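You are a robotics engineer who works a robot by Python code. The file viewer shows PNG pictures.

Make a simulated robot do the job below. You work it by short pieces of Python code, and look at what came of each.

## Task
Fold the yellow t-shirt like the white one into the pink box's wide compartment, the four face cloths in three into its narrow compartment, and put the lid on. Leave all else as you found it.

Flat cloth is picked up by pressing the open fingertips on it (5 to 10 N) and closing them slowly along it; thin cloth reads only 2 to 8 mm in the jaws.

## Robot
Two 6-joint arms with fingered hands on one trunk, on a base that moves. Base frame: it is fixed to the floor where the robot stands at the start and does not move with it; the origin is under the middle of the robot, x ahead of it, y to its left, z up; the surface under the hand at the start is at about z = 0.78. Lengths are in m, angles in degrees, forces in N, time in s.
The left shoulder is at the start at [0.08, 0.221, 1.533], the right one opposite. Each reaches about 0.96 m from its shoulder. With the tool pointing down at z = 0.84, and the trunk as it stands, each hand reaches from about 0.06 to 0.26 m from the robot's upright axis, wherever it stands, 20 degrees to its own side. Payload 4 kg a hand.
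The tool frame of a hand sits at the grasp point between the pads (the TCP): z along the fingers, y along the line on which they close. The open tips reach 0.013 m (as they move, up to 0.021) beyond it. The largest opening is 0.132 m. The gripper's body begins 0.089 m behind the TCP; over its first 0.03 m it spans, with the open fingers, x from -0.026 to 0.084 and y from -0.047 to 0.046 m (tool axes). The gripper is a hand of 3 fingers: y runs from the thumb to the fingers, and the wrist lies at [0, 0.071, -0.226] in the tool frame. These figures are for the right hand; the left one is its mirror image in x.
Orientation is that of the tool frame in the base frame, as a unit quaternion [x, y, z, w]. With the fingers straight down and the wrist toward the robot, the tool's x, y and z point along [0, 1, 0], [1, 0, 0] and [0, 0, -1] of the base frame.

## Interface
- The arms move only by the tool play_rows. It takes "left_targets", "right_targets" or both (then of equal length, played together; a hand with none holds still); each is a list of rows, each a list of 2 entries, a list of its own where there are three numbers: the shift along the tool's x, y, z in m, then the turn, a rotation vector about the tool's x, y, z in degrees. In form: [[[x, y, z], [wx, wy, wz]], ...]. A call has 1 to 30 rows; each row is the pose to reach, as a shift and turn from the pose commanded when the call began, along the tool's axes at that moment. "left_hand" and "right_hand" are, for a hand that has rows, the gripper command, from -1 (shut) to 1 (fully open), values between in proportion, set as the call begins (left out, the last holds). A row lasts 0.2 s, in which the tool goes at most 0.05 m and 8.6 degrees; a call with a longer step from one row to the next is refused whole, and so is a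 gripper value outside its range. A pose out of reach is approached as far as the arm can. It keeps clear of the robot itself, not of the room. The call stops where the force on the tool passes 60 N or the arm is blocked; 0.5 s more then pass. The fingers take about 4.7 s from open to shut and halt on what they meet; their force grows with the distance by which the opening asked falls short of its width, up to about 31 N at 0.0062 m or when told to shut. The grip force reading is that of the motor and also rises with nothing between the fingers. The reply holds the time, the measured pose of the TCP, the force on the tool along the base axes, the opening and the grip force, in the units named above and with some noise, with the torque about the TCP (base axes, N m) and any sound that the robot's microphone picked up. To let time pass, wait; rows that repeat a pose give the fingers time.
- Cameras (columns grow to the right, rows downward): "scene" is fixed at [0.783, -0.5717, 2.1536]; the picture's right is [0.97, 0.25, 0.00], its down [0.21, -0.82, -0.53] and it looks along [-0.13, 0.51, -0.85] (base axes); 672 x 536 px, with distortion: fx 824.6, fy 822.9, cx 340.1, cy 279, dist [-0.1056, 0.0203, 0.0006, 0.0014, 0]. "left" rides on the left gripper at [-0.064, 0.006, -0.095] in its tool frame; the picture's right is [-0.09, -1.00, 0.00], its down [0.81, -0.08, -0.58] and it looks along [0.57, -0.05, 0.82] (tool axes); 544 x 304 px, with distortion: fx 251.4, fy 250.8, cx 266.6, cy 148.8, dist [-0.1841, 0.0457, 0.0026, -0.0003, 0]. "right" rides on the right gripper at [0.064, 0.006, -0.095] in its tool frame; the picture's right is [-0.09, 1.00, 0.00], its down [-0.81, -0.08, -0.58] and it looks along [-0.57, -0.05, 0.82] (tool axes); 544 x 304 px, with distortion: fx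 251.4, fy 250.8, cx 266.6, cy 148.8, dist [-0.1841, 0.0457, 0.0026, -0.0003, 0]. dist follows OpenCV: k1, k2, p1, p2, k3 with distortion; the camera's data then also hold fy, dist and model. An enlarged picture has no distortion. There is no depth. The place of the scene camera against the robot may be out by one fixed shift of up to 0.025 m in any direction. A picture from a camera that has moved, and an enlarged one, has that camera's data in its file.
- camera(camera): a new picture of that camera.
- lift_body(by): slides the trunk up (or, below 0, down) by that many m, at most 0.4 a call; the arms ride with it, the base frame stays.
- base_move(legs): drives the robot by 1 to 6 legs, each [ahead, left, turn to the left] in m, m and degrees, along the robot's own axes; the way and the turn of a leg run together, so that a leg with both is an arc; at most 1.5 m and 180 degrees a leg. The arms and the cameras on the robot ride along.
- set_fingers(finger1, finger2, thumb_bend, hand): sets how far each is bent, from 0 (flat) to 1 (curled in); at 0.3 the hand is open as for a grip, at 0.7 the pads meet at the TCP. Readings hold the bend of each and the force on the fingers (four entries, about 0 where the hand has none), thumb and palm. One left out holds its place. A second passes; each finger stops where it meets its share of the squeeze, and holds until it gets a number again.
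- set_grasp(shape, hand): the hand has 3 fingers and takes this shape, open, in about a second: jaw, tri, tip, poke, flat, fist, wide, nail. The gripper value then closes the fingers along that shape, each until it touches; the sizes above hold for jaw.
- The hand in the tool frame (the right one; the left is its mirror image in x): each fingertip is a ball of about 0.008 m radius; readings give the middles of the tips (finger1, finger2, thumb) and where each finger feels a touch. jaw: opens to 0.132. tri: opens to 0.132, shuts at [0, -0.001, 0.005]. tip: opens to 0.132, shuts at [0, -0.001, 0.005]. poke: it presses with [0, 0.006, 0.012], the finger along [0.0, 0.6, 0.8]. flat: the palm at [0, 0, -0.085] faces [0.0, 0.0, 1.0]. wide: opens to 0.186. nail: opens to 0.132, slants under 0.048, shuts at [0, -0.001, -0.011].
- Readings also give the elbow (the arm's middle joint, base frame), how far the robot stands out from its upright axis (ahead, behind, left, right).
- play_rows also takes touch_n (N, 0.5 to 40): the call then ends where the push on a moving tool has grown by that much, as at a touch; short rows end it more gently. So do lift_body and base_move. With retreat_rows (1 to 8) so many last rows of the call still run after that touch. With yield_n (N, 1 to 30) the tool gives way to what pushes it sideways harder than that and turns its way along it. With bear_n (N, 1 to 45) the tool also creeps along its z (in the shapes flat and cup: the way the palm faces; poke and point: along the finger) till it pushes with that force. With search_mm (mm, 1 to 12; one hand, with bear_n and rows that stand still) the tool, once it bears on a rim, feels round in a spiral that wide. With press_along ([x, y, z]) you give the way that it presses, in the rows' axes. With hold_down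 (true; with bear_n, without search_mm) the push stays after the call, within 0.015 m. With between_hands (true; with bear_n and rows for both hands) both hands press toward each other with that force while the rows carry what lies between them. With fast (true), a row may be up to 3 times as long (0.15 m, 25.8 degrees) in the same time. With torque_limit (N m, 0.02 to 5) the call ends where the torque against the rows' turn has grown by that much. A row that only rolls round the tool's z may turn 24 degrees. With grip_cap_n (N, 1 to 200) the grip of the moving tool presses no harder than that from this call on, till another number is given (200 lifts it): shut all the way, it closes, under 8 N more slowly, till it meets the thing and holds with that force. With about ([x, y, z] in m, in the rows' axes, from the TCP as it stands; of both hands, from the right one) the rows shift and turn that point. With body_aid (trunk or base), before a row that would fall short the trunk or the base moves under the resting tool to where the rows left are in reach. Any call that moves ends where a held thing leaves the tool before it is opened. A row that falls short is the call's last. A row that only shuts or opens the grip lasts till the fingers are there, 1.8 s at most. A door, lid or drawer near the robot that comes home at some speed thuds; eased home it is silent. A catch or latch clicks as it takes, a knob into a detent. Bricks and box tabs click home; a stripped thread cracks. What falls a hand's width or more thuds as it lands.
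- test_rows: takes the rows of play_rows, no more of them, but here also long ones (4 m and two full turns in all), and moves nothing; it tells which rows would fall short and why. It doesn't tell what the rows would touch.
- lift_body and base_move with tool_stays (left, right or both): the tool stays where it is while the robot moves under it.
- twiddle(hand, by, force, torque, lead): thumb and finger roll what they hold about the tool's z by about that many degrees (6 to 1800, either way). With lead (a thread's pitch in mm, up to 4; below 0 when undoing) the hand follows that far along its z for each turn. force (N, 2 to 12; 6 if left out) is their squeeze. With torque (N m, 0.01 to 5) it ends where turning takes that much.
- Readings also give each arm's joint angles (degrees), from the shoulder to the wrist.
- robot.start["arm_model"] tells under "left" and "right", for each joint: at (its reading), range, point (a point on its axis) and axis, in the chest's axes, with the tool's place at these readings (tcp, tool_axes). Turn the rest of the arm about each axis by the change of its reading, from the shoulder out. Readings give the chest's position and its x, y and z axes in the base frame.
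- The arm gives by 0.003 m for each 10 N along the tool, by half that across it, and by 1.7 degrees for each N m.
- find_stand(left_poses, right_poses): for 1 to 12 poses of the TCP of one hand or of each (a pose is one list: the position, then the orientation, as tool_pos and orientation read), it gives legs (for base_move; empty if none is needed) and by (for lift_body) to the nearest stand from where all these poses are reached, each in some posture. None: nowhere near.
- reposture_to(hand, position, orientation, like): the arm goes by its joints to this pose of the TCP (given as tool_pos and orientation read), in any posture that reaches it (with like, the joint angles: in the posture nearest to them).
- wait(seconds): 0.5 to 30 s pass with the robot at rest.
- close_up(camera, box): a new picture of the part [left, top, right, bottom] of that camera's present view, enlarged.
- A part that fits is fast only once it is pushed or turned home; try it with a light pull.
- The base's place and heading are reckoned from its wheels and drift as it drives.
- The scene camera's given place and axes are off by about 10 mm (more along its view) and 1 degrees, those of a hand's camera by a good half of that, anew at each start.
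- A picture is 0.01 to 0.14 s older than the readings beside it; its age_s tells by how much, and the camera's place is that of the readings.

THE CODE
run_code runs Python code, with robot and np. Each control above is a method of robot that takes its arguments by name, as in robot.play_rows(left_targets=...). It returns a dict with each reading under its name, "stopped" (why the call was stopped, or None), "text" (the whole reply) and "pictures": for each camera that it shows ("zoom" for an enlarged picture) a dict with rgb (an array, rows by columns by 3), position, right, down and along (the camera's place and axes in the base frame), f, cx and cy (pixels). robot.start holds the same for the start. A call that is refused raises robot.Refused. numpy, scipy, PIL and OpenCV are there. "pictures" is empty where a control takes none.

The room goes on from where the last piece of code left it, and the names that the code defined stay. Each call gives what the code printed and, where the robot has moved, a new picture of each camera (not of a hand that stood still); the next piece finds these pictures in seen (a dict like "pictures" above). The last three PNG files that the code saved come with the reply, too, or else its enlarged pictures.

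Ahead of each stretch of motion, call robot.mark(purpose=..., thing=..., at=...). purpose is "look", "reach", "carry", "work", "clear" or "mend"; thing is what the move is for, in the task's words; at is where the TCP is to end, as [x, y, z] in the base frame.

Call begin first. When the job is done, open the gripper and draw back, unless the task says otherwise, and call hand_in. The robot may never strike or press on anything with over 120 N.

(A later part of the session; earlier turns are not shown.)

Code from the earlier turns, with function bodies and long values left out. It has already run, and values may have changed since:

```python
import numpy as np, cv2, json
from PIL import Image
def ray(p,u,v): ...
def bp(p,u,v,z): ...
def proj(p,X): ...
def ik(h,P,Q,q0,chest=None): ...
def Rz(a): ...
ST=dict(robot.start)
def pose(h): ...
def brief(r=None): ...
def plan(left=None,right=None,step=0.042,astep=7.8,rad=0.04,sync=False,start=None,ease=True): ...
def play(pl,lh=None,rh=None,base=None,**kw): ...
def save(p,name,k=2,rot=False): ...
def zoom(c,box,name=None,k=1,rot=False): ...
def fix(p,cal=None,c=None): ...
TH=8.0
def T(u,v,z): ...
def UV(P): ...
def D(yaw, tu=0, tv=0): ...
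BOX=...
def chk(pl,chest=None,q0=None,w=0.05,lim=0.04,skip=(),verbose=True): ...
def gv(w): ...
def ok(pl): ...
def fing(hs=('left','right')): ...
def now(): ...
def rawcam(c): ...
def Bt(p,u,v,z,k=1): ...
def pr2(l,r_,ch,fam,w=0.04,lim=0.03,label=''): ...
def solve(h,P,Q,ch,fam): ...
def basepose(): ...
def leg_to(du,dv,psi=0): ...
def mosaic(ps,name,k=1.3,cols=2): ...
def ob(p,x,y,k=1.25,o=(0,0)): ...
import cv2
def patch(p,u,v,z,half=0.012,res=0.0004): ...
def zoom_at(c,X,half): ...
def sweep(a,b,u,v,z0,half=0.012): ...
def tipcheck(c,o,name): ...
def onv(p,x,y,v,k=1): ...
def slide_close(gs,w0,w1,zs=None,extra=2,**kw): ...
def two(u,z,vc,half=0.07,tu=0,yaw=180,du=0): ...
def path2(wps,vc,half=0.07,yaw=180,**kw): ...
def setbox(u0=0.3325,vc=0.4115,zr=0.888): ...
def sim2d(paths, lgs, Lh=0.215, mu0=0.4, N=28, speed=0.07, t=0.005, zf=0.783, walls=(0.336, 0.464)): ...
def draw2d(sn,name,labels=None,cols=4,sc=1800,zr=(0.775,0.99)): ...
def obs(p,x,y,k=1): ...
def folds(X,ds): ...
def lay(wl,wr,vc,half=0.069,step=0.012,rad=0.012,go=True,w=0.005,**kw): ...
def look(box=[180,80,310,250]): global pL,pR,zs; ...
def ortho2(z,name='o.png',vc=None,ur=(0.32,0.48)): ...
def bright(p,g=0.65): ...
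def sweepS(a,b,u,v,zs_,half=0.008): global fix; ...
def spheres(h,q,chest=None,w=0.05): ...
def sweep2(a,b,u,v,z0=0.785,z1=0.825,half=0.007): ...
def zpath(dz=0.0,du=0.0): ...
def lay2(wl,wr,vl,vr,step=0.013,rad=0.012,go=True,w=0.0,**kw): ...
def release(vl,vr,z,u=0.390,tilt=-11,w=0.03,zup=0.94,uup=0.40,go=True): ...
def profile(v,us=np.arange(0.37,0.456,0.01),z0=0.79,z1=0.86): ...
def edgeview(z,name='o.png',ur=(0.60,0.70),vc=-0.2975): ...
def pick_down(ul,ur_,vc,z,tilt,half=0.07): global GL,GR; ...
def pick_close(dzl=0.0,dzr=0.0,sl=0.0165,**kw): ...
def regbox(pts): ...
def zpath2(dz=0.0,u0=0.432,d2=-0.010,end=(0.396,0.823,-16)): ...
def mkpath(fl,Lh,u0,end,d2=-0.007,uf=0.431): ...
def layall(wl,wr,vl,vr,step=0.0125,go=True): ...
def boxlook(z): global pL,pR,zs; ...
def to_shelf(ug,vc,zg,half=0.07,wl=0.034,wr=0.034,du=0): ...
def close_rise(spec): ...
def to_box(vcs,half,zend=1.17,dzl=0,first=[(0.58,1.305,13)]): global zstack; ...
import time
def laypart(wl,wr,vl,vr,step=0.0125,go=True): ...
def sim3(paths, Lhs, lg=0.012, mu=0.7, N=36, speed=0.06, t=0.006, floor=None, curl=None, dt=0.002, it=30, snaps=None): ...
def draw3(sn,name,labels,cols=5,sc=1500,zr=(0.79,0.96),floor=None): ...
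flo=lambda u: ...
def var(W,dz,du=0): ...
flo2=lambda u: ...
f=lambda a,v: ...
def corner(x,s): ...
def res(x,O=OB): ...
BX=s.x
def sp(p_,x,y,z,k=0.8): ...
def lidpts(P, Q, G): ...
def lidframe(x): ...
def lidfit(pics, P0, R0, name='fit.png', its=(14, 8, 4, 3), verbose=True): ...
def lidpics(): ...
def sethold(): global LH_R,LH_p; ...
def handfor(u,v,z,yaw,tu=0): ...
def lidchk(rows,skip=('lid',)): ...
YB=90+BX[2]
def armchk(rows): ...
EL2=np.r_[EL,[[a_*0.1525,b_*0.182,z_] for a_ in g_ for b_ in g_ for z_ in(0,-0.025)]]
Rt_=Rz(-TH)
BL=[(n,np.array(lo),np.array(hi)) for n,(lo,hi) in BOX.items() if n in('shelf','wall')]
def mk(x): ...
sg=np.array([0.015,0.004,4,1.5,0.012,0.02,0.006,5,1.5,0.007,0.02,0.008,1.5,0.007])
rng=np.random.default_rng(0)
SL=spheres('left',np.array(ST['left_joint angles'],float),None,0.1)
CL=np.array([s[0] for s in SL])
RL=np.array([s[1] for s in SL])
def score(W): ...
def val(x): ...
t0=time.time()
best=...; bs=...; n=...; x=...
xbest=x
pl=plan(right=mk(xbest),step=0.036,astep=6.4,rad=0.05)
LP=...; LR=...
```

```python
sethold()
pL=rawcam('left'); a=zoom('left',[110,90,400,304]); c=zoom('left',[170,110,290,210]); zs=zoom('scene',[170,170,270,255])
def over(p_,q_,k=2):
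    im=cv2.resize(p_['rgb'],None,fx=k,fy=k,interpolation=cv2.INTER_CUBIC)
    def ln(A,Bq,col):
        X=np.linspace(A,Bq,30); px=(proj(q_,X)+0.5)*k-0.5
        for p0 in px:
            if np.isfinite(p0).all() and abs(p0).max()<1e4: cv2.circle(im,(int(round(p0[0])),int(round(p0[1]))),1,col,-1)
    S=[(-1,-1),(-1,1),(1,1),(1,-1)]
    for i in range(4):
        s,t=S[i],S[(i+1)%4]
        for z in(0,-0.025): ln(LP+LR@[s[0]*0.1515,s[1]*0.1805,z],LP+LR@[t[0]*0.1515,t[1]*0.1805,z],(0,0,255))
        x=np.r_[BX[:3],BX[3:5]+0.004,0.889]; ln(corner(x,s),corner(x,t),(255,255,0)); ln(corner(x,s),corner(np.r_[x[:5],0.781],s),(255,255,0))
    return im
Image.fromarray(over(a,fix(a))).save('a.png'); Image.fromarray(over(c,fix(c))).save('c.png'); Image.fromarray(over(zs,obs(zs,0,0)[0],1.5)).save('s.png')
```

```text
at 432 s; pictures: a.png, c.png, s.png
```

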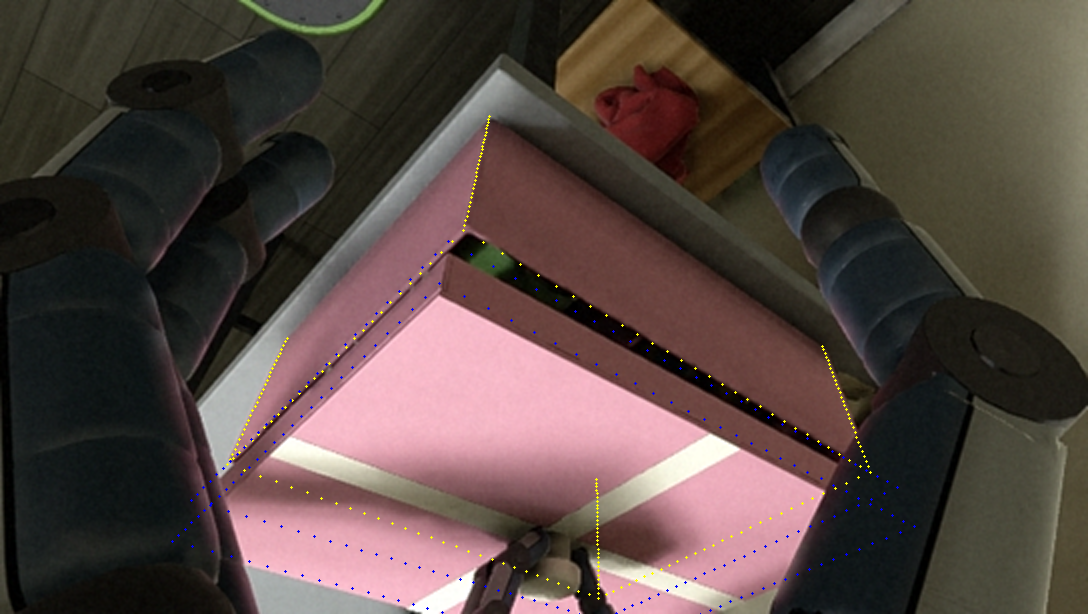

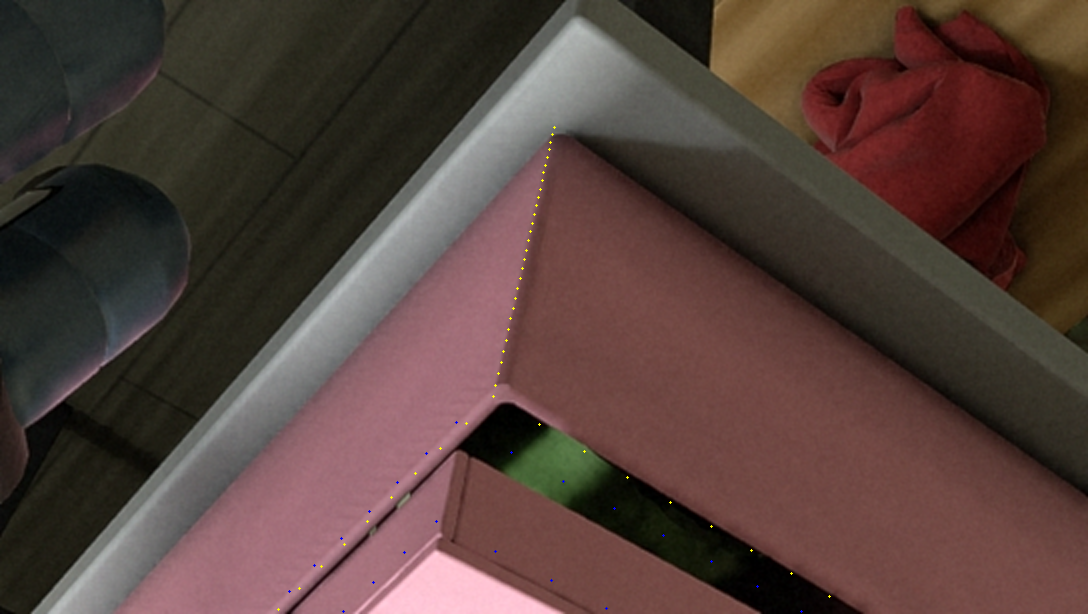

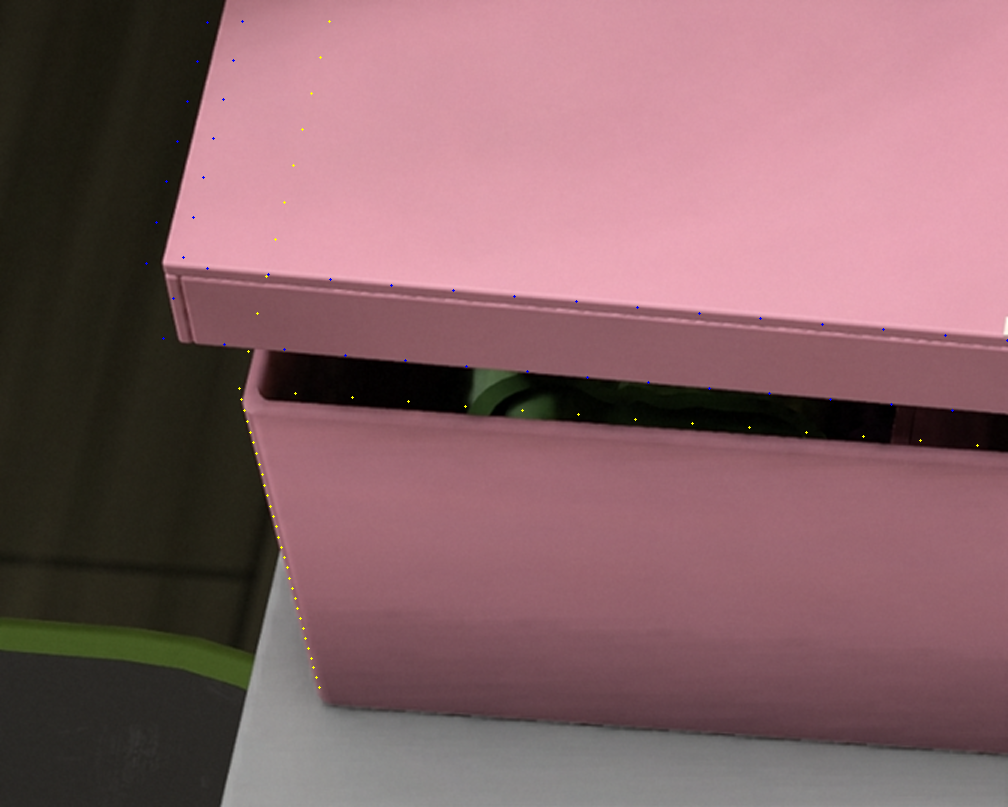

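```python
def onplane(p_,x,y,k,P0,n):
    q_,a_,b_=ob(p_,x,y,k); d=ray(q_,a_,b_); return q_['position']+d*((P0-q_['position'])@n)/(d@n)
n=LR[:,2]
for nm,p_,x,y in(('NL top',c,440,540),('near rib1',a,272,451),('near rib2',a,291,437),('left rib1',a,714,433),('left rib2',a,738,447)):
    print(nm,[(LR.T@(onplane(p_,x,y,2,LP+n*dz,n)-LP)).round(4).tolist() for dz in(0,0.003)])
print('box NL rim',[Bt(c,503,388,z,2).round(4) for z in(0.886,0.889)],'foot',Bt(c,558,133,0.781,2).round(4),'model',UV(corner(BX,(-1,1))).round(4))
z_=zoom('right',[240,262,310,302]); save(z_,'z.png',1.5)
```

```text
NL top [[0.1479, 0.1773, -0.0], [0.1511, 0.1788, 0.003]]
near rib1 [[-0.0137, 0.1777, -0.0], [-0.0079, 0.1792, 0.003]]
near rib2 [[0.0052, 0.176, -0.0], [0.0107, 0.1775, 0.003]]
left rib1 [[0.1457, 0.0047, -0.0], [0.1488, 0.009, 0.003]]
left rib2 [[0.1444, -0.0162, -0.0], [0.1475, -0.0115, 0.003]]
box NL rim [array([0.3314, 0.5527, 0.886 ]), array([0.3302, 0.5552, 0.889 ])] foot [0.3319 0.551  0.781 ] model [0.3319 0.5498 0.8887]
at 432 s; pictures: z.png
```

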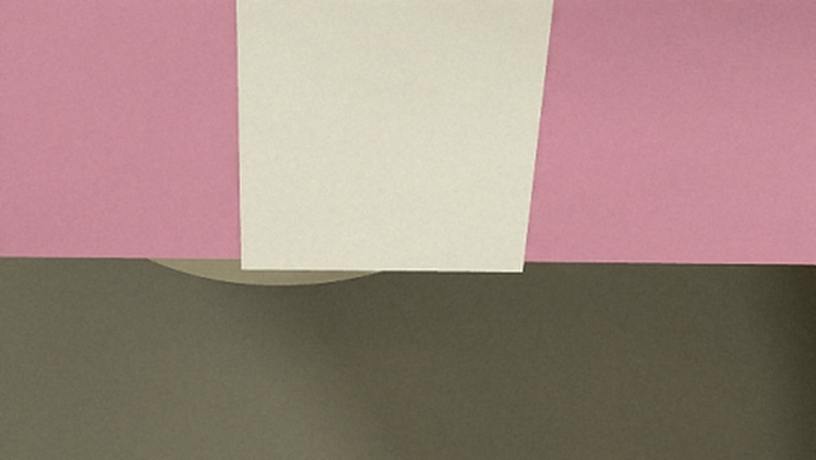

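```python
vc_=BX[1]+0.0005
W=[handfor(BX[0],vc_,0.921,YB),handfor(BX[0],vc_,0.884,YB)]
pl=plan(right=W,step=0.0048,astep=0.8,rad=0.004,ease=False); print(len(pl['right']))
robot.mark(purpose='carry',thing='lid',at=list(handfor(BX[0],vc_,0.89,YB)[0]))
if ok(pl):
    r=play(pl,touch_n=5); brief(r); fing(); print(r['text'][:900])
    P1,Q1=pose('right')
    LP,LR=lidfit(lidpics(),P1+Q1@LH_p,Q1@LH_R); print('in hand',(Q1.T@(LP-P1)).round(4))
    c=zoom('left',[150,95,310,215],'c.png',2); zs=zoom('scene',[170,170,340,270],'s.png',1.5)
```

```text
11
t 434.5 stopped stopped in row 10 (right hand): the force on the tool changed by as much as was asked; the commanded pose now lies on the row's line, as far along as the tool got
  left [0.1819, 0.7224, 1.0196] yaw -137.2 z [-0.01 -0.01 -1.  ] F [-0.5, -0.1, -0.4] w 0.0899 gf 0.1 q [7.5, -39.8, 0.0, 140.3, -19.4, -65.6, -149.1]
  right [0.4442, 0.474, 0.9135] yaw -167.1 z [ 0.    0.01 -1.  ] F [0.5, -0.6, 0.4] w 0.0267 gf 23.9 q [-31.4, 3.7, 0.0, 88.8, -19.2, -56.3, -148.8]
   left tips [[-0.0117, 0.0514, 0.0045], [0.0116, 0.0534, 0.0053], [-0.0002, -0.0538, 0.0041]] ff [0.0, 0.0, 0.1, 0.0, 0.1, 0.0]
   right tips [[0.0119, 0.0187, 0.0038], [-0.0114, 0.0184, 0.0032], [-0.0001, -0.0189, 0.0032]] ff [13.3, 13.0, 0.0, 0.0, 31.5, 0.0]
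time_s: 434.5
left_tool_pos: [0.1819, 0.7224, 1.0196]
left_orientation: [0.916, -0.4, -0.001, 0.004]
left_contact_force: [-0.5, -0.1, -0.4]
left_ft_torque: [0.0, -0.1, -0.01]
left_gripper_width: 0.0899
left_finger_force: 0.1
left_shape: jaw
left_bend: [0.43, 0.43, 0.43]
left_finger forces: [0.0, 0.0, 0.1, 0.0, 0.1, 0.0]
left_fingertips: [[-0.0117, 0.0514, 0.0045], [0.0116, 0.0534, 0.0053], [-0.0002, -0.0538, 0.0041]]
left_joint angles: [7.5, -39.8, 0.0, 140.3, -19.4, -65.6, -149.1]
left_elbow: [-0.203, 0.589, 1.221]
right_tool_pos: [0.4442, 0.474, 0.9135]
right_orientation: [0.782, -0.623, -0.001, -0.005]
right_contact_force: [0.5, -0.6, 0.4]
right_ft_torque: [0.31, -0.13, 0.03]
right_gripper_width: 0.0267
right_finger_force: 23.9
right_shape: jaw
right_bend: [0.64, 0.64, 0.63]
right_finger forces: [13.3, 13.0, 0.0, 0.0, 31.5, 0.0]
right_fingertips: [[0.0119, 0.0187, 0.0038], [-0.0114, 0
cell 544 307
n 155 inl 146 med 0.09 px centre [0.5012 0.4086 0.8996] normal [-0.0038 -0.0709  0.9975] yaw 88.99
in hand [-0.0013  0.0046  0.0139]
at 434 s; pictures: scene, right, fit.png, c.png, s.png
```

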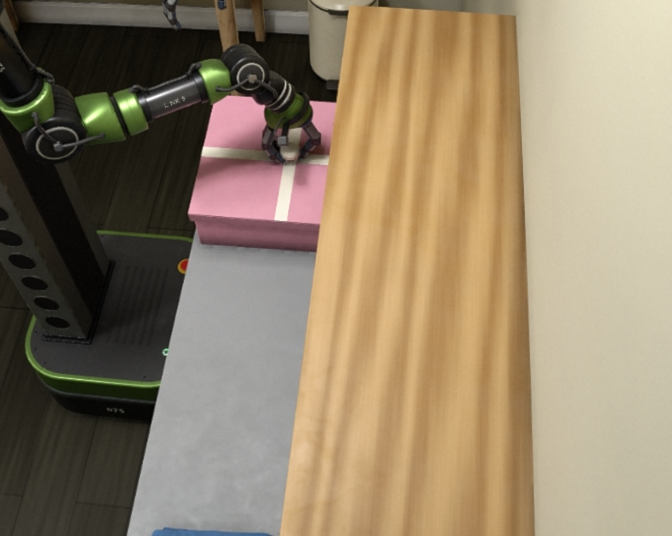

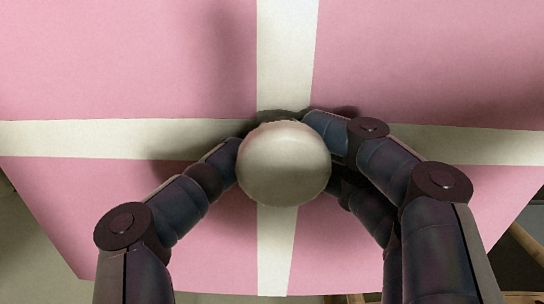

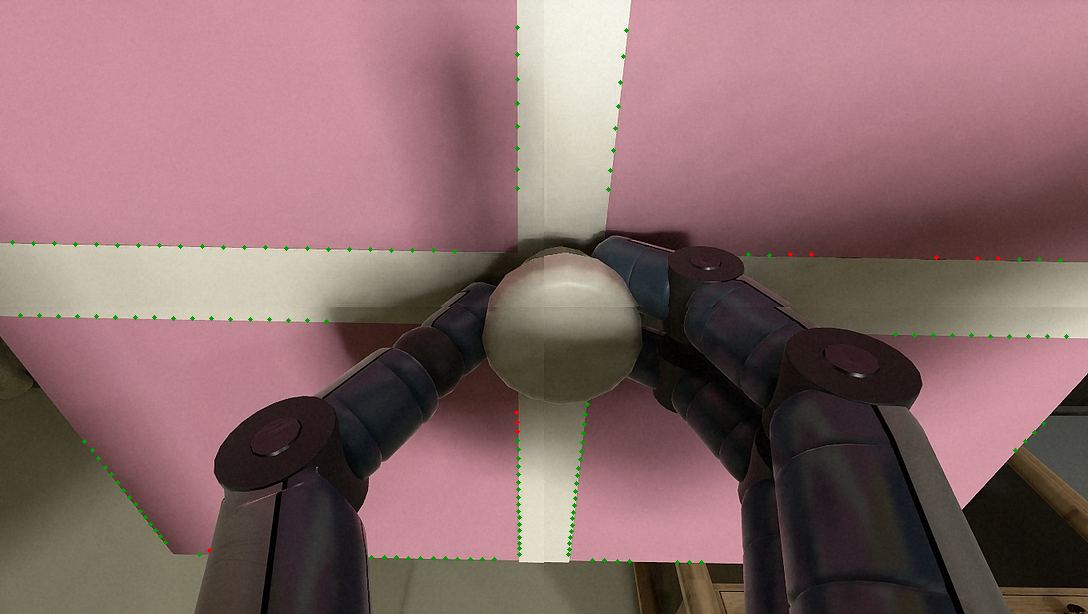

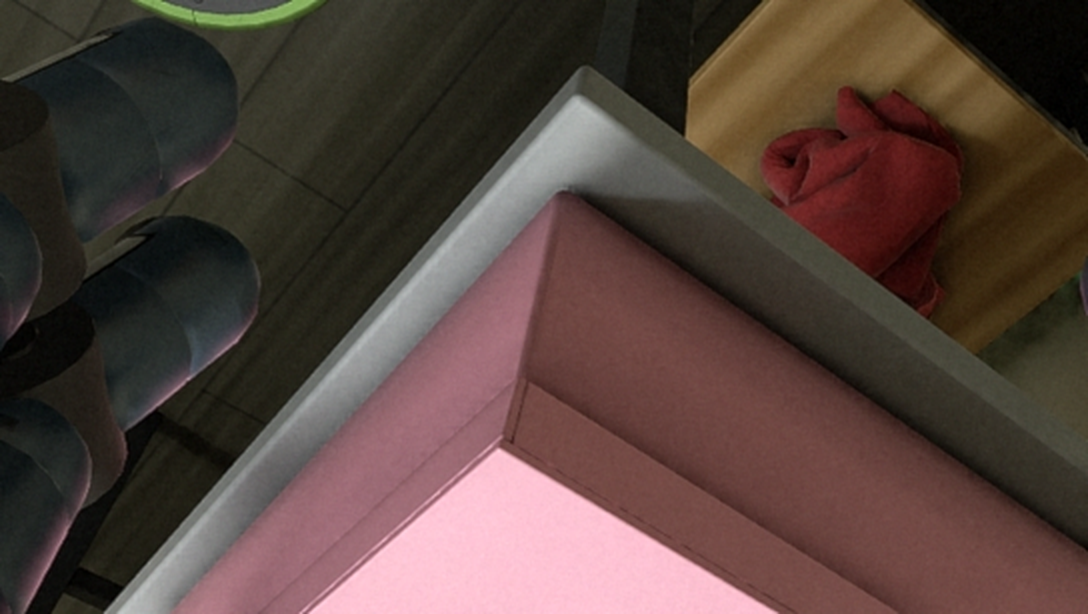

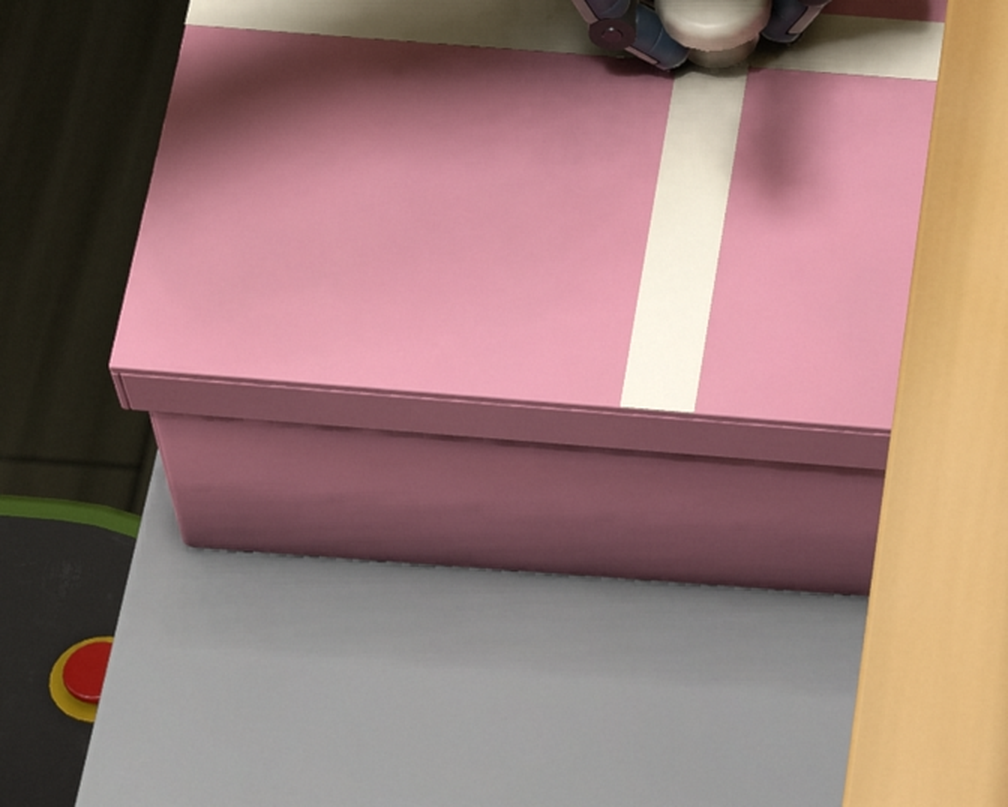

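```python
a=zoom('left',[110,90,400,304],'a.png',2)
for z in(0.884,0.887,0.89): print(z,'skirt corner',Bt(c,519,379,z,2).round(4),'skirt pt',Bt(c,868,600,z,2).round(4),'near skirt',Bt(c,290,592,z,2).round(4))
print('foot',Bt(c,566,188,0.781,2).round(4),Bt(c,1000,508,0.781,2).round(4),Bt(c,200,583,0.781,2).round(4))
for s in((1,1),(1,-1),(-1,1),(-1,-1)): print(s,UV(LP+LR@[s[0]*0.1515,s[1]*0.1805,-0.025]).round(4))
print([UV(corner(BX,s)).round(4).tolist() for s in((-1,1),(1,1),(-1,-1),(1,-1))])
def sp(p_,x,y,z,k):
    q_=obs(p_,x,y,k); return UV(bp(q_[0],q_[1],q_[2],z))
print('scene foot',sp(zs,186,546,0.781,1.5).round(4),sp(zs,860,595,0.781,1.5).round(4))
for z in(0.862,0.865,0.868): print('scene skirt',z,sp(zs,121,408,z,1.5).round(4),sp(zs,880,469,z,1.5).round(4),'top',sp(zs,109,367,z+0.025,1.5).round(4))
```

```text
0.884 skirt corner [0.3291 0.5572 0.884 ] skirt pt [0.4574 0.5532 0.884 ] near skirt [0.3247 0.4446 0.884 ]
0.887 skirt corner [0.3279 0.5596 0.887 ] skirt pt [0.4547 0.5557 0.887 ] near skirt [0.3236 0.4484 0.887 ]
0.89 skirt corner [0.3268 0.562  0.89  ] skirt pt [0.4519 0.5581 0.89  ] near skirt [0.3225 0.4522 0.89  ]
foot [0.3328 0.5527 0.781 ] [0.5529 0.5436 0.781 ] [0.33  0.294 0.781]
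(1, 1) [0.3235 0.5647 0.885 ]
(1, -1) [0.6845 0.5583 0.8859]
(-1, 1) [0.3182 0.2625 0.8635]
(-1, -1) [0.6792 0.2561 0.8644]
[[0.3319, 0.5498, 0.8887], [0.6722, 0.5473, 0.8887], [0.3299, 0.2688, 0.8887], [0.6701, 0.2664, 0.8887]]
scene foot [0.3302 0.2629 0.781 ] [0.5663 0.2628 0.781 ]
scene skirt 0.862 [0.3209 0.262  0.862 ] [0.5762 0.2591 0.862 ] top [0.3213 0.2604 0.887 ]
scene skirt 0.865 [0.3218 0.2599 0.865 ] [0.5766 0.257  0.865 ] top [0.3223 0.2582 0.89  ]
scene skirt 0.868 [0.3227 0.2578 0.868 ] [0.5769 0.2549 0.868 ] top [0.3232 0.2561 0.893 ]
at 434 s; pictures: a.png
```

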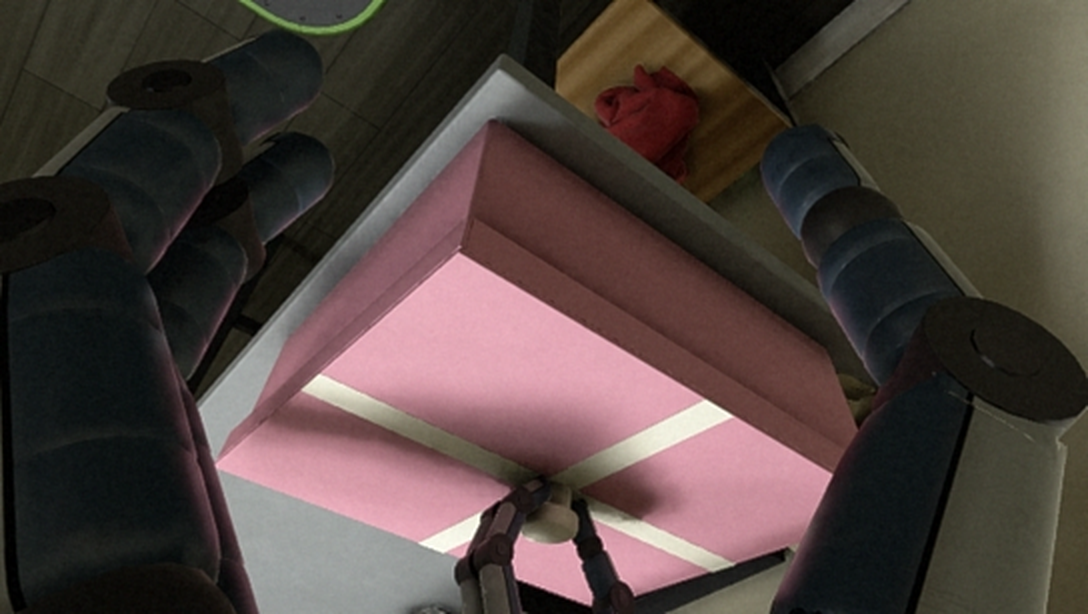

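```python
P0,Q0=pose('right'); Q1=Rz(0.5)@Q0; du_=Rz(TH)@np.array([-0.001,0.0035,0])
rows=[(P0+du_*0.4+[0,0,0.0015],Q0),(P0+du_+[0,0,0.0015],Q1)]+[(P0+du_+[0,0,0.0015-0.003*k],Q1) for k in range(1,7)]
robot.mark(purpose='carry',thing='lid',at=list(P0+du_+[0,0,-0.011]))
r=play({'right':rows},touch_n=7); brief(r); fing(); print(r['right_ft_torque'],[l for l in r['text'].split('\n') if 'sound' in l or 'heard' in l])
P1,Q1=pose('right')
LP,LR=lidfit(lidpics(),P1+Q1@LH_p,Q1@LH_R); print('in hand',(Q1.T@(LP-P1)).round(4))
c=zoom('left',[150,95,310,215],'c.png',2); zs=zoom('scene',[170,170,340,270],'s.png',1.5)
```

```text
t 436.9 stopped stopped in row 8 (right hand): the force on the tool changed by as much as was asked; the commanded pose now lies on the row's line, as far along as the tool got
  left [0.1819, 0.7224, 1.0196] yaw -137.2 z [-0.01 -0.01 -1.  ] F [-0.6, -0.1, -0.1] w 0.0899 gf 0.0 q [7.5, -39.8, 0.0, 140.3, -19.4, -65.6, -149.1]
  right [0.4428, 0.4783, 0.9024] yaw -166.6 z [ 0. -0. -1.] F [0.6, 0.6, -0.4] w 0.0267 gf 24.7 q [-32.2, 4.4, 0.0, 86.2, -20.2, -55.1, -148.0]
   left tips [[-0.0117, 0.0514, 0.0045], [0.0116, 0.0534, 0.0053], [-0.0002, -0.0538, 0.0041]] ff [0.0, 0.0, 0.0, 0.1, 0.1, 0.1]
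   right tips [[0.0119, 0.0187, 0.0038], [-0.0123, 0.0181, 0.0044], [-0.0001, -0.0189, 0.0032]] ff [12.7, 11.6, 0.1, 0.0, 27.6, 0.0]
[-0.09, -0.14, 0.0] []
cell 544 307
n 150 inl 144 med 0.11 px centre [0.5007 0.4122 0.8888] normal [-0.0029  0.0034  1.    ] yaw 90.08
in hand [-0.0006  0.0044  0.0136]
at 437 s; pictures: scene, right, fit.png, c.png, s.png
```

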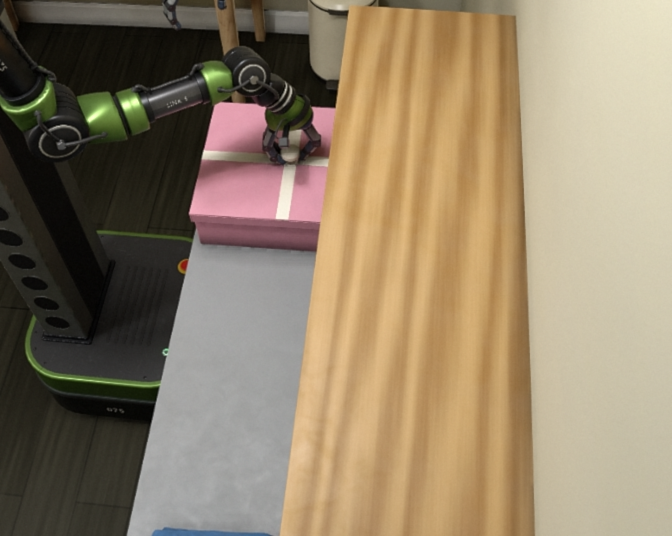

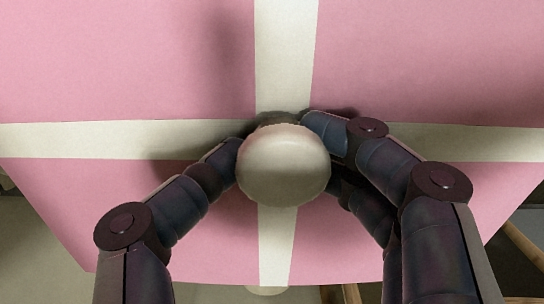

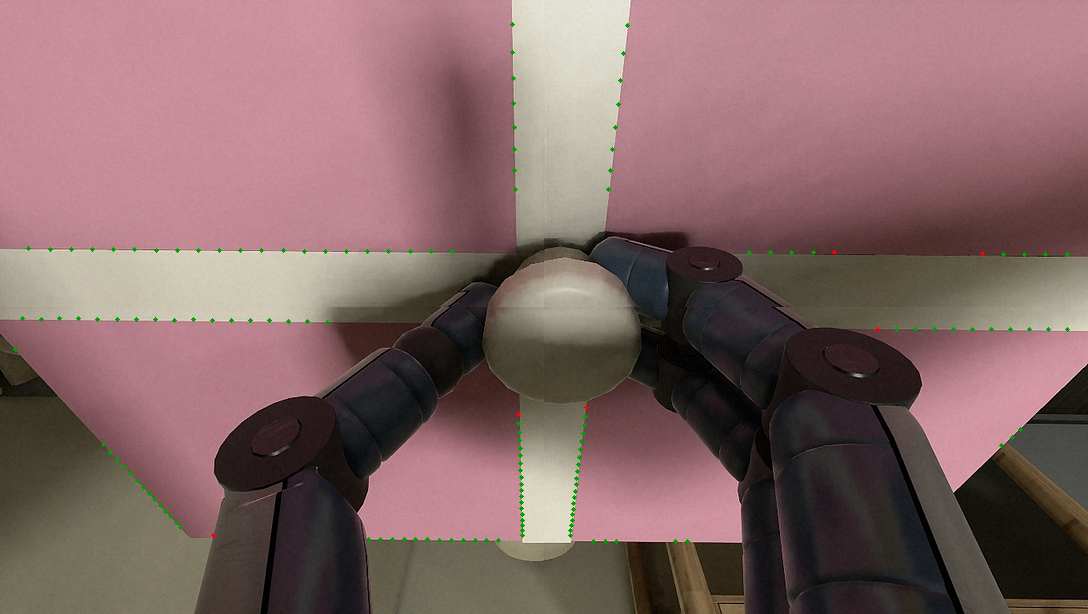

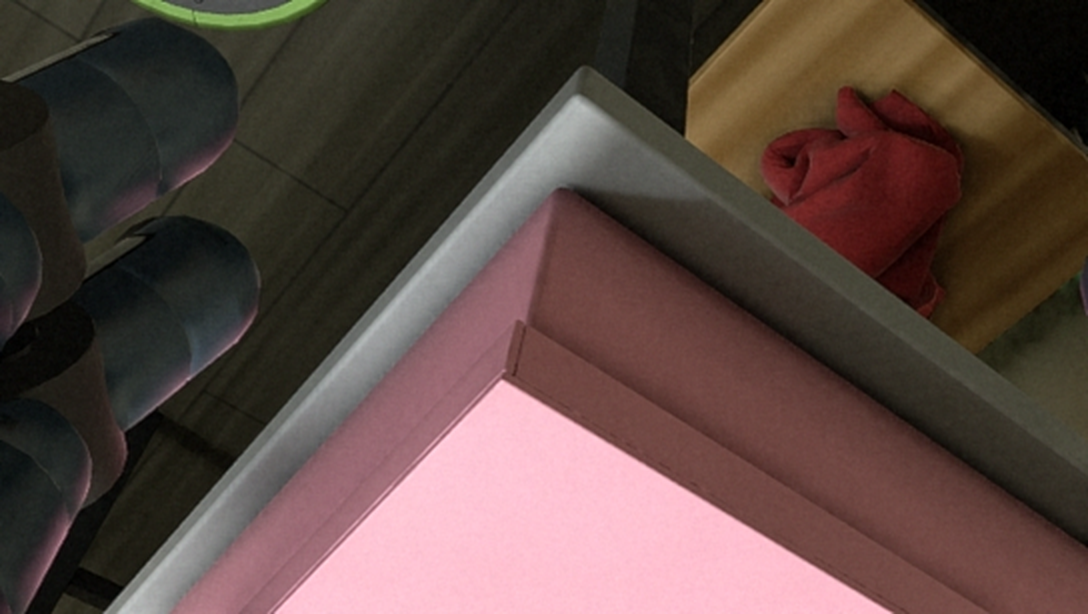

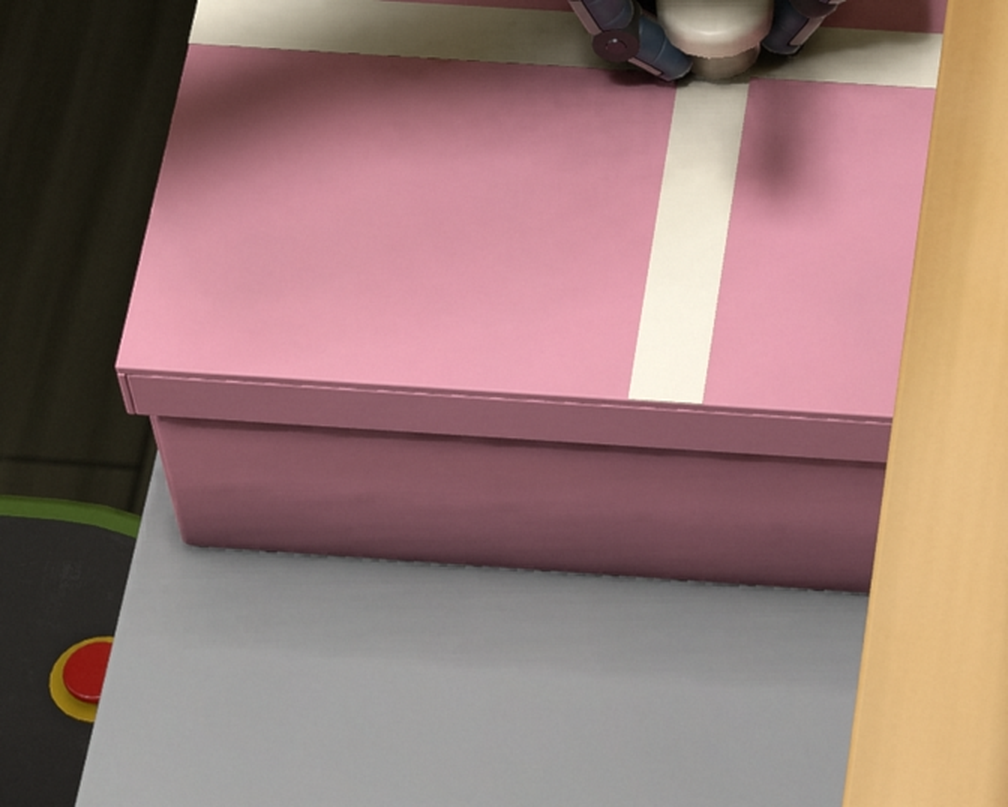

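```python
c_before=zoom('left',[215,160,255,190])
P0,Q0=pose('right')
robot.mark(purpose='work',thing='lid',at=list(P0-[0,0,0.002]))
r=play({'right':[(P0-[0,0,0.002*k],Q0) for k in range(1,6)]},touch_n=15); brief(r); fing(); print([l for l in r['text'].split('\n') if 'sound' in l or 'heard' in l])
c_after=zoom('left',[215,160,255,190]); mosaic([c_before,c_after],'m.png',1.2,2)
P1,Q1=pose('right')
LP,LR=lidfit(lidpics(),P1+Q1@LH_p,Q1@LH_R); print('in hand',(Q1.T@(LP-P1)).round(4))
```

```text
t 438.6 stopped stopped in row 5 (right hand): the force on the tool changed by as much as was asked; the commanded pose now lies on the row's line, as far along as the tool got
  left [0.182, 0.7226, 1.0195] yaw -137.2 z [-0.01 -0.01 -1.  ] F [-0.7, 0.0, -0.1] w 0.0899 gf 0.1 q [7.5, -39.8, 0.0, 140.3, -19.4, -65.6, -149.1]
  right [0.4431, 0.4777, 0.9019] yaw -166.6 z [-0. -0. -1.] F [0.8, -0.2, 2.2] w 0.0275 gf 24.1 q [-32.0, 4.5, 0.0, 86.1, -19.8, -55.3, -148.4]
   left tips [[-0.0117, 0.0514, 0.0045], [0.0116, 0.0534, 0.0053], [-0.0002, -0.0538, 0.0041]] ff [0.0, 0.1, 0.1, 0.1, 0.1, 0.0]
   right tips [[0.0119, 0.0187, 0.0038], [-0.0116, 0.019, 0.0045], [-0.0001, -0.0181, 0.0021]] ff [16.1, 14.1, 0.1, 0.0, 25.9, 0.1]
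[]
cell 652 368
cell 544 307
n 149 inl 143 med 0.12 px centre [0.4996 0.4115 0.8889] normal [-0.0029  0.0038  1.    ] yaw 89.92
in hand [-0.0007  0.0056  0.0131]
at 439 s; pictures: scene, m.png, fit.png
```

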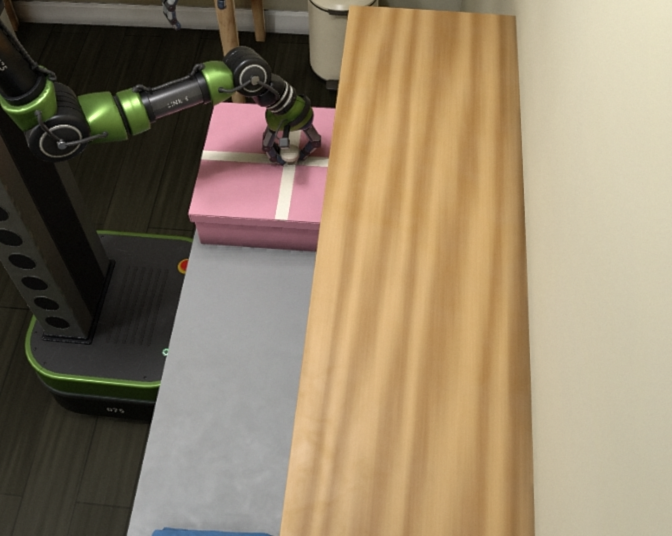

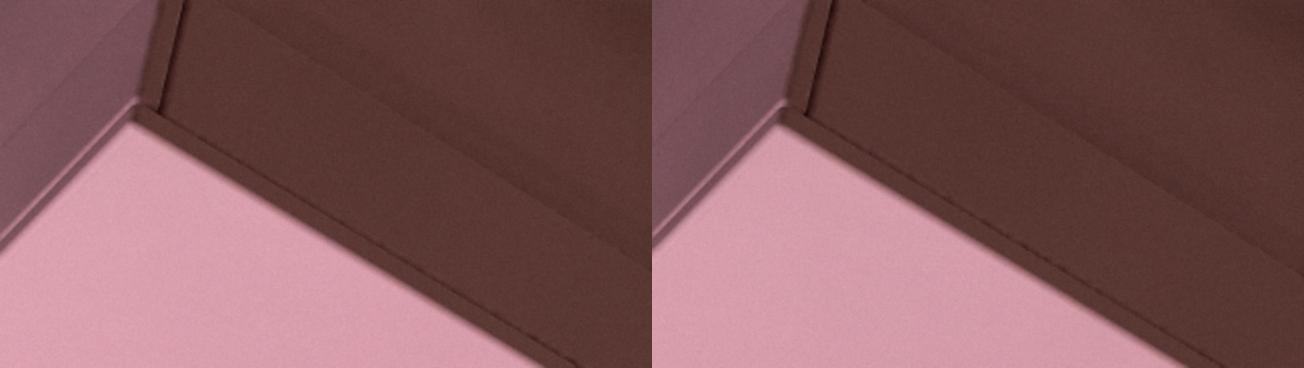

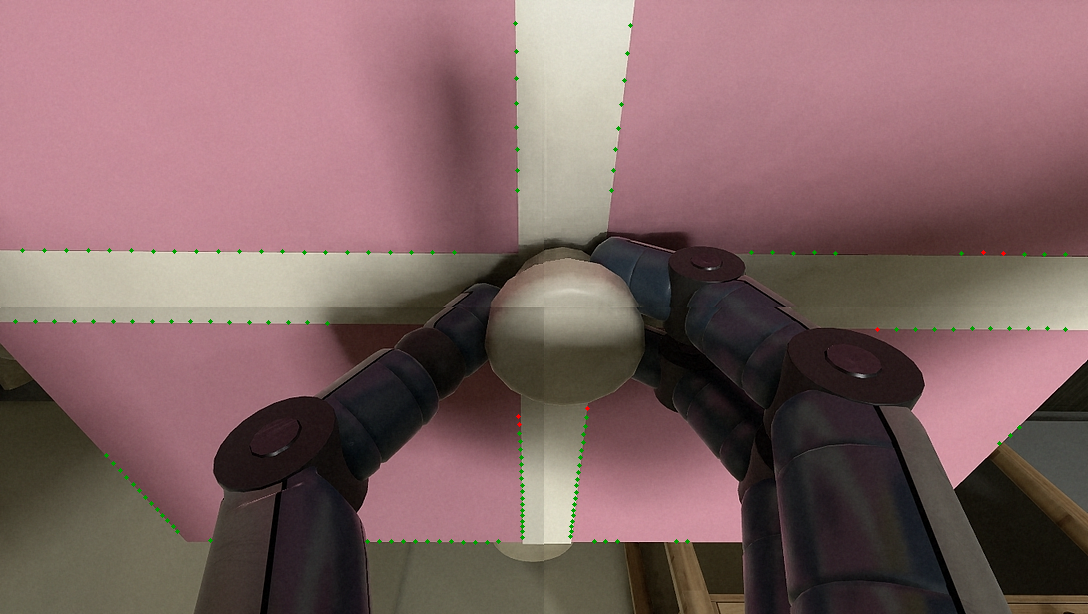

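```python
P0,Q0=pose('right'); end=(T(0.38,0.27,1.05),D(172))
robot.mark(purpose='clear',thing='lid',at=list(end[0]))
hold=[(P0+[0,0,min(0.002,0.0007*k)],Q0) for k in range(1,7)]
pb=plan(right=[(P0+[0,0,0.06],Q0),end],step=0.03,rad=0.04,start={'right':hold[-1]})
pl={'right':hold+pb['right']}
BOX['lid']=([0.318,0.258,0.865],[0.683,0.563,0.892])
chk(pl,w=0.08,lim=0.03,skip=('bD',))
if ok(pl):
    r=play(pl,rh=gv(0.09),grip_cap_n=200); brief(r); print([l for l in r['text'].split('\n') if 'sound' in l or 'heard' in l])
c=zoom('left',[110,90,400,304],'c.png',2); zs=zoom('scene',[150,70,390,270],'s.png',1.5)
```

```text
right rows 17 err 0.0000@8 dq 6 end [ -21.  -19.  133.  -18.  -79. -154.] min [ -32.  -19.   86.  -20.  -79. -154.] max [ -21.    5.  133.  -18.  -55. -149.]
  close: {'r:lid': (-0.003, 'tip', 0)}
t 444.9 stopped None
  left [0.1812, 0.722, 1.02] yaw -137.2 z [-0.   -0.01 -1.  ] F [-0.5, 0.1, -0.2] w 0.0899 gf 0.0 q [7.5, -39.8, 0.0, 140.3, -19.4, -65.6, -149.1]
  right [0.3371, 0.3191, 1.0481] yaw -179.8 z [ 0.  0. -1.] F [1.2, 0.0, -0.2] w 0.0899 gf 0.1 q [-21.7, -19.3, 0.0, 133.6, -18.3, -78.2, -153.6]
[]
at 445 s; pictures: scene, right, c.png, s.png
```

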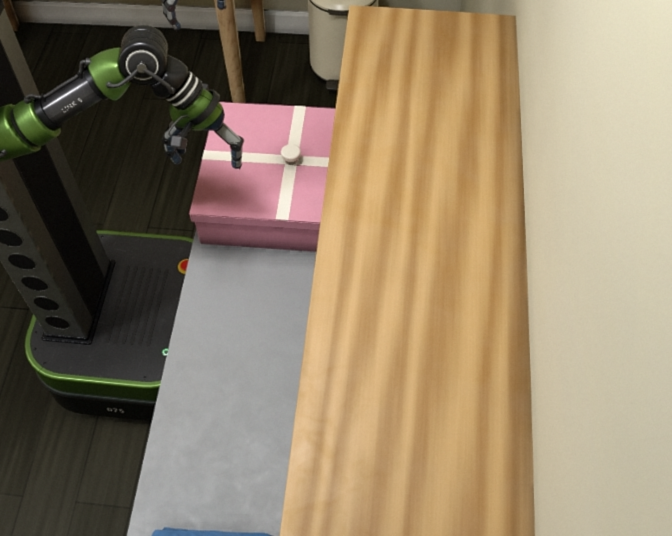

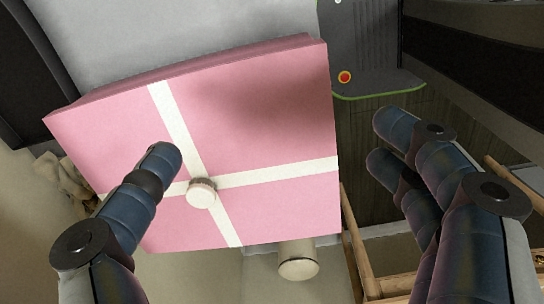

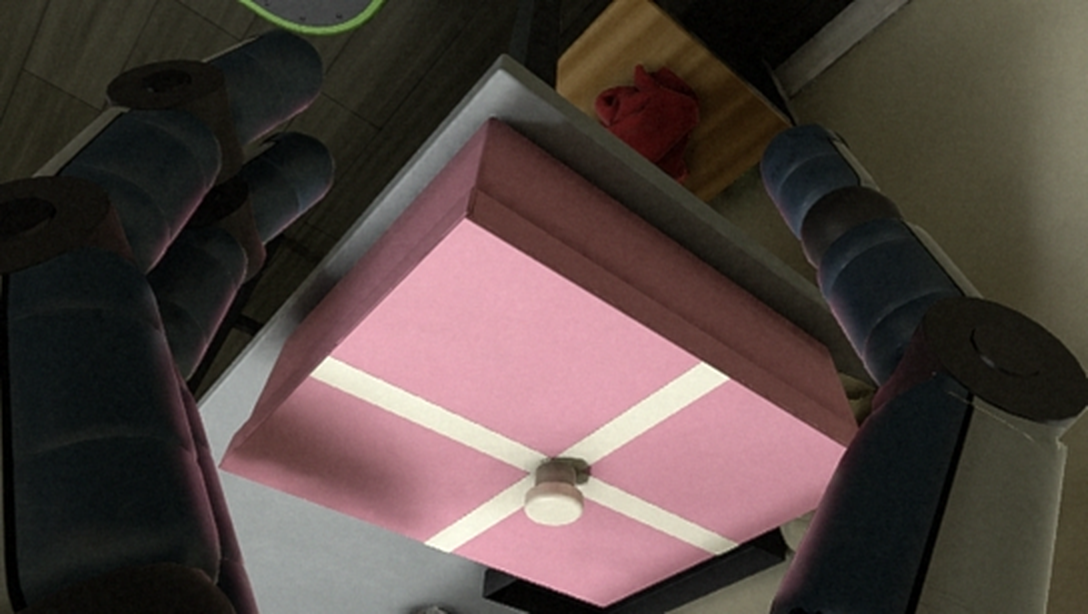

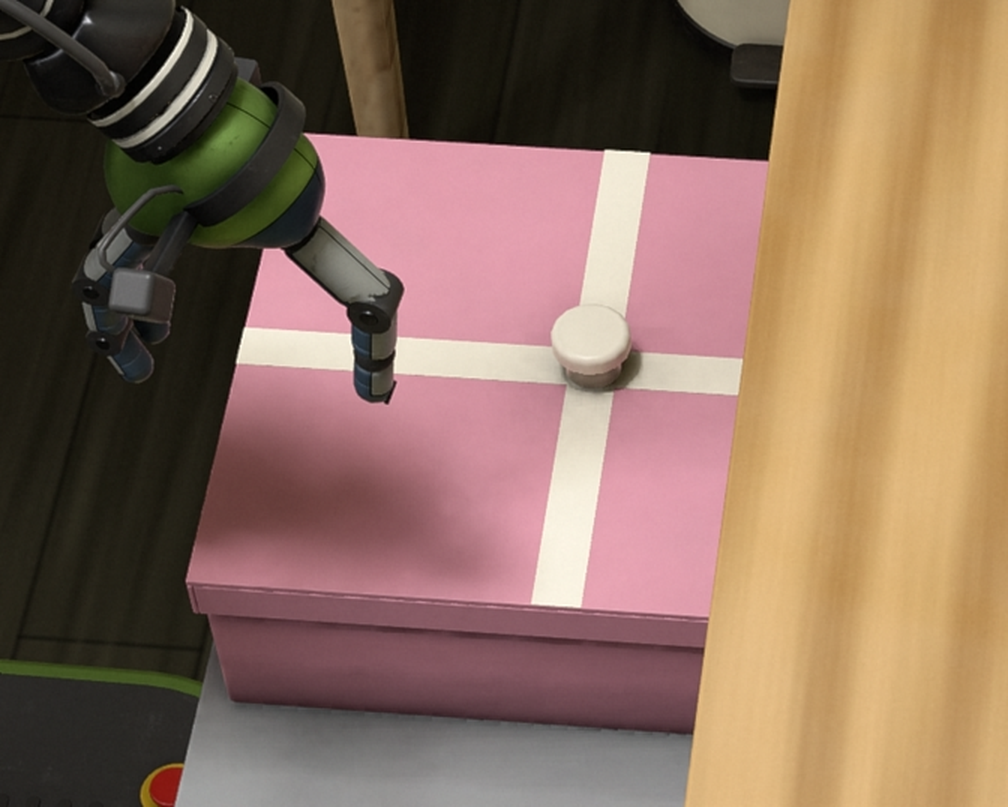

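```python
LP,LR=lidfit(lidpics(),LP,LR,its=(6,4,3,3))
s0=robot.start['pictures']['scene']['rgb'] if 'pictures' in robot.start else robot.start['scene']['rgb']
s1=rawcam('scene')['rgb']
Image.fromarray(np.hstack([s0,s1])).save('cmp.png')
```

```text
cell 544 307
n 220 inl 217 med 0.18 px centre [0.5029 0.412  0.8894] normal [-0.0013  0.0032  1.    ] yaw 89.66
at 445 s; pictures: fit.png, cmp.png
```

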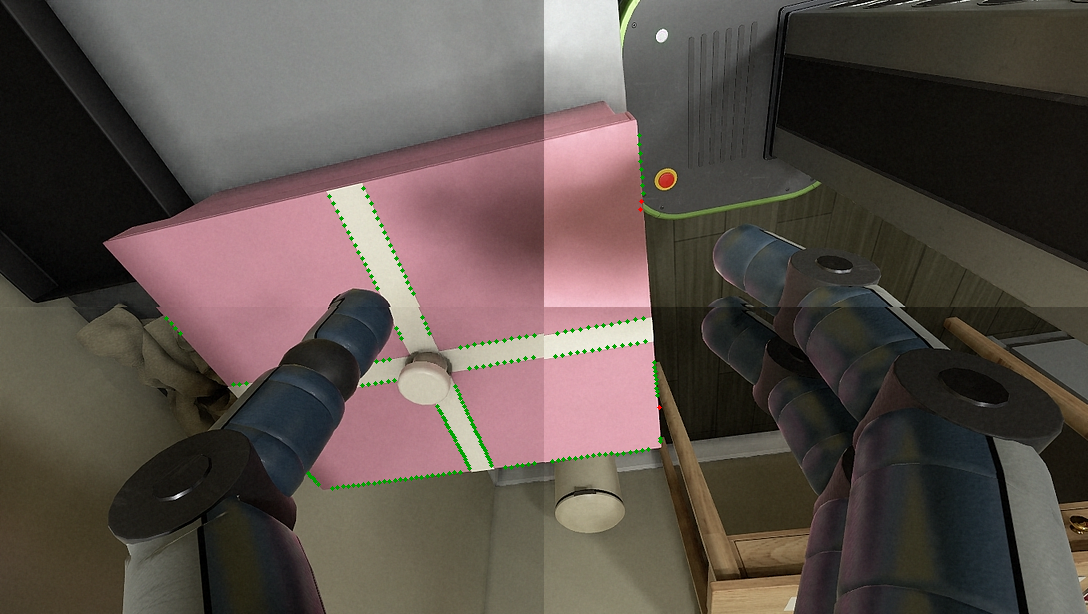

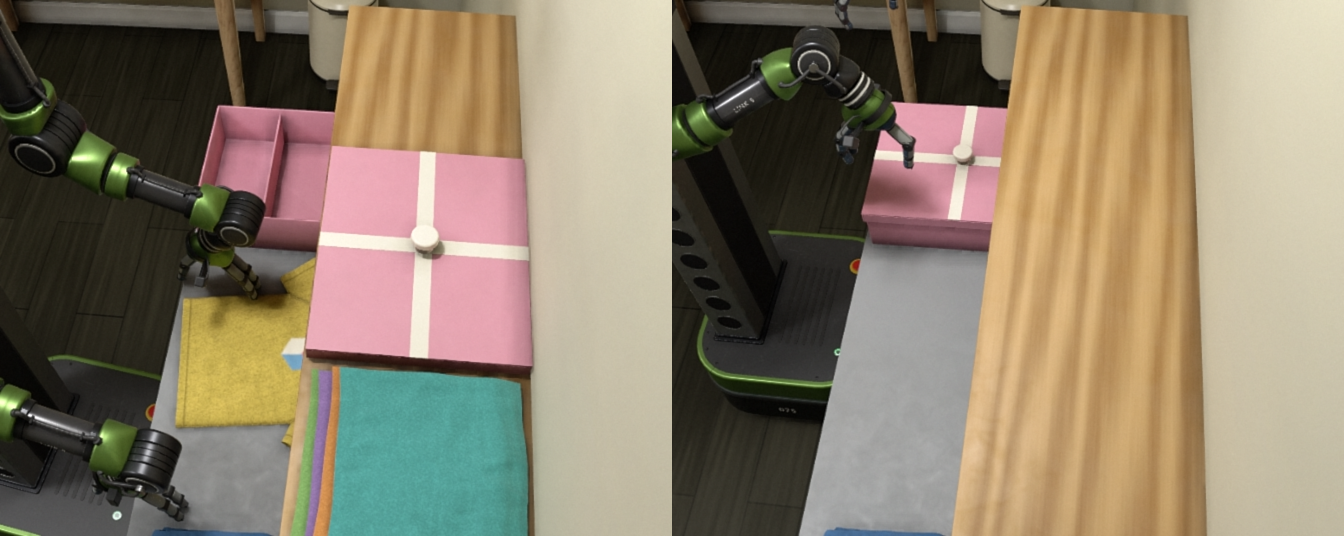

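Request:
hand_in()

```text
Handed in.
```

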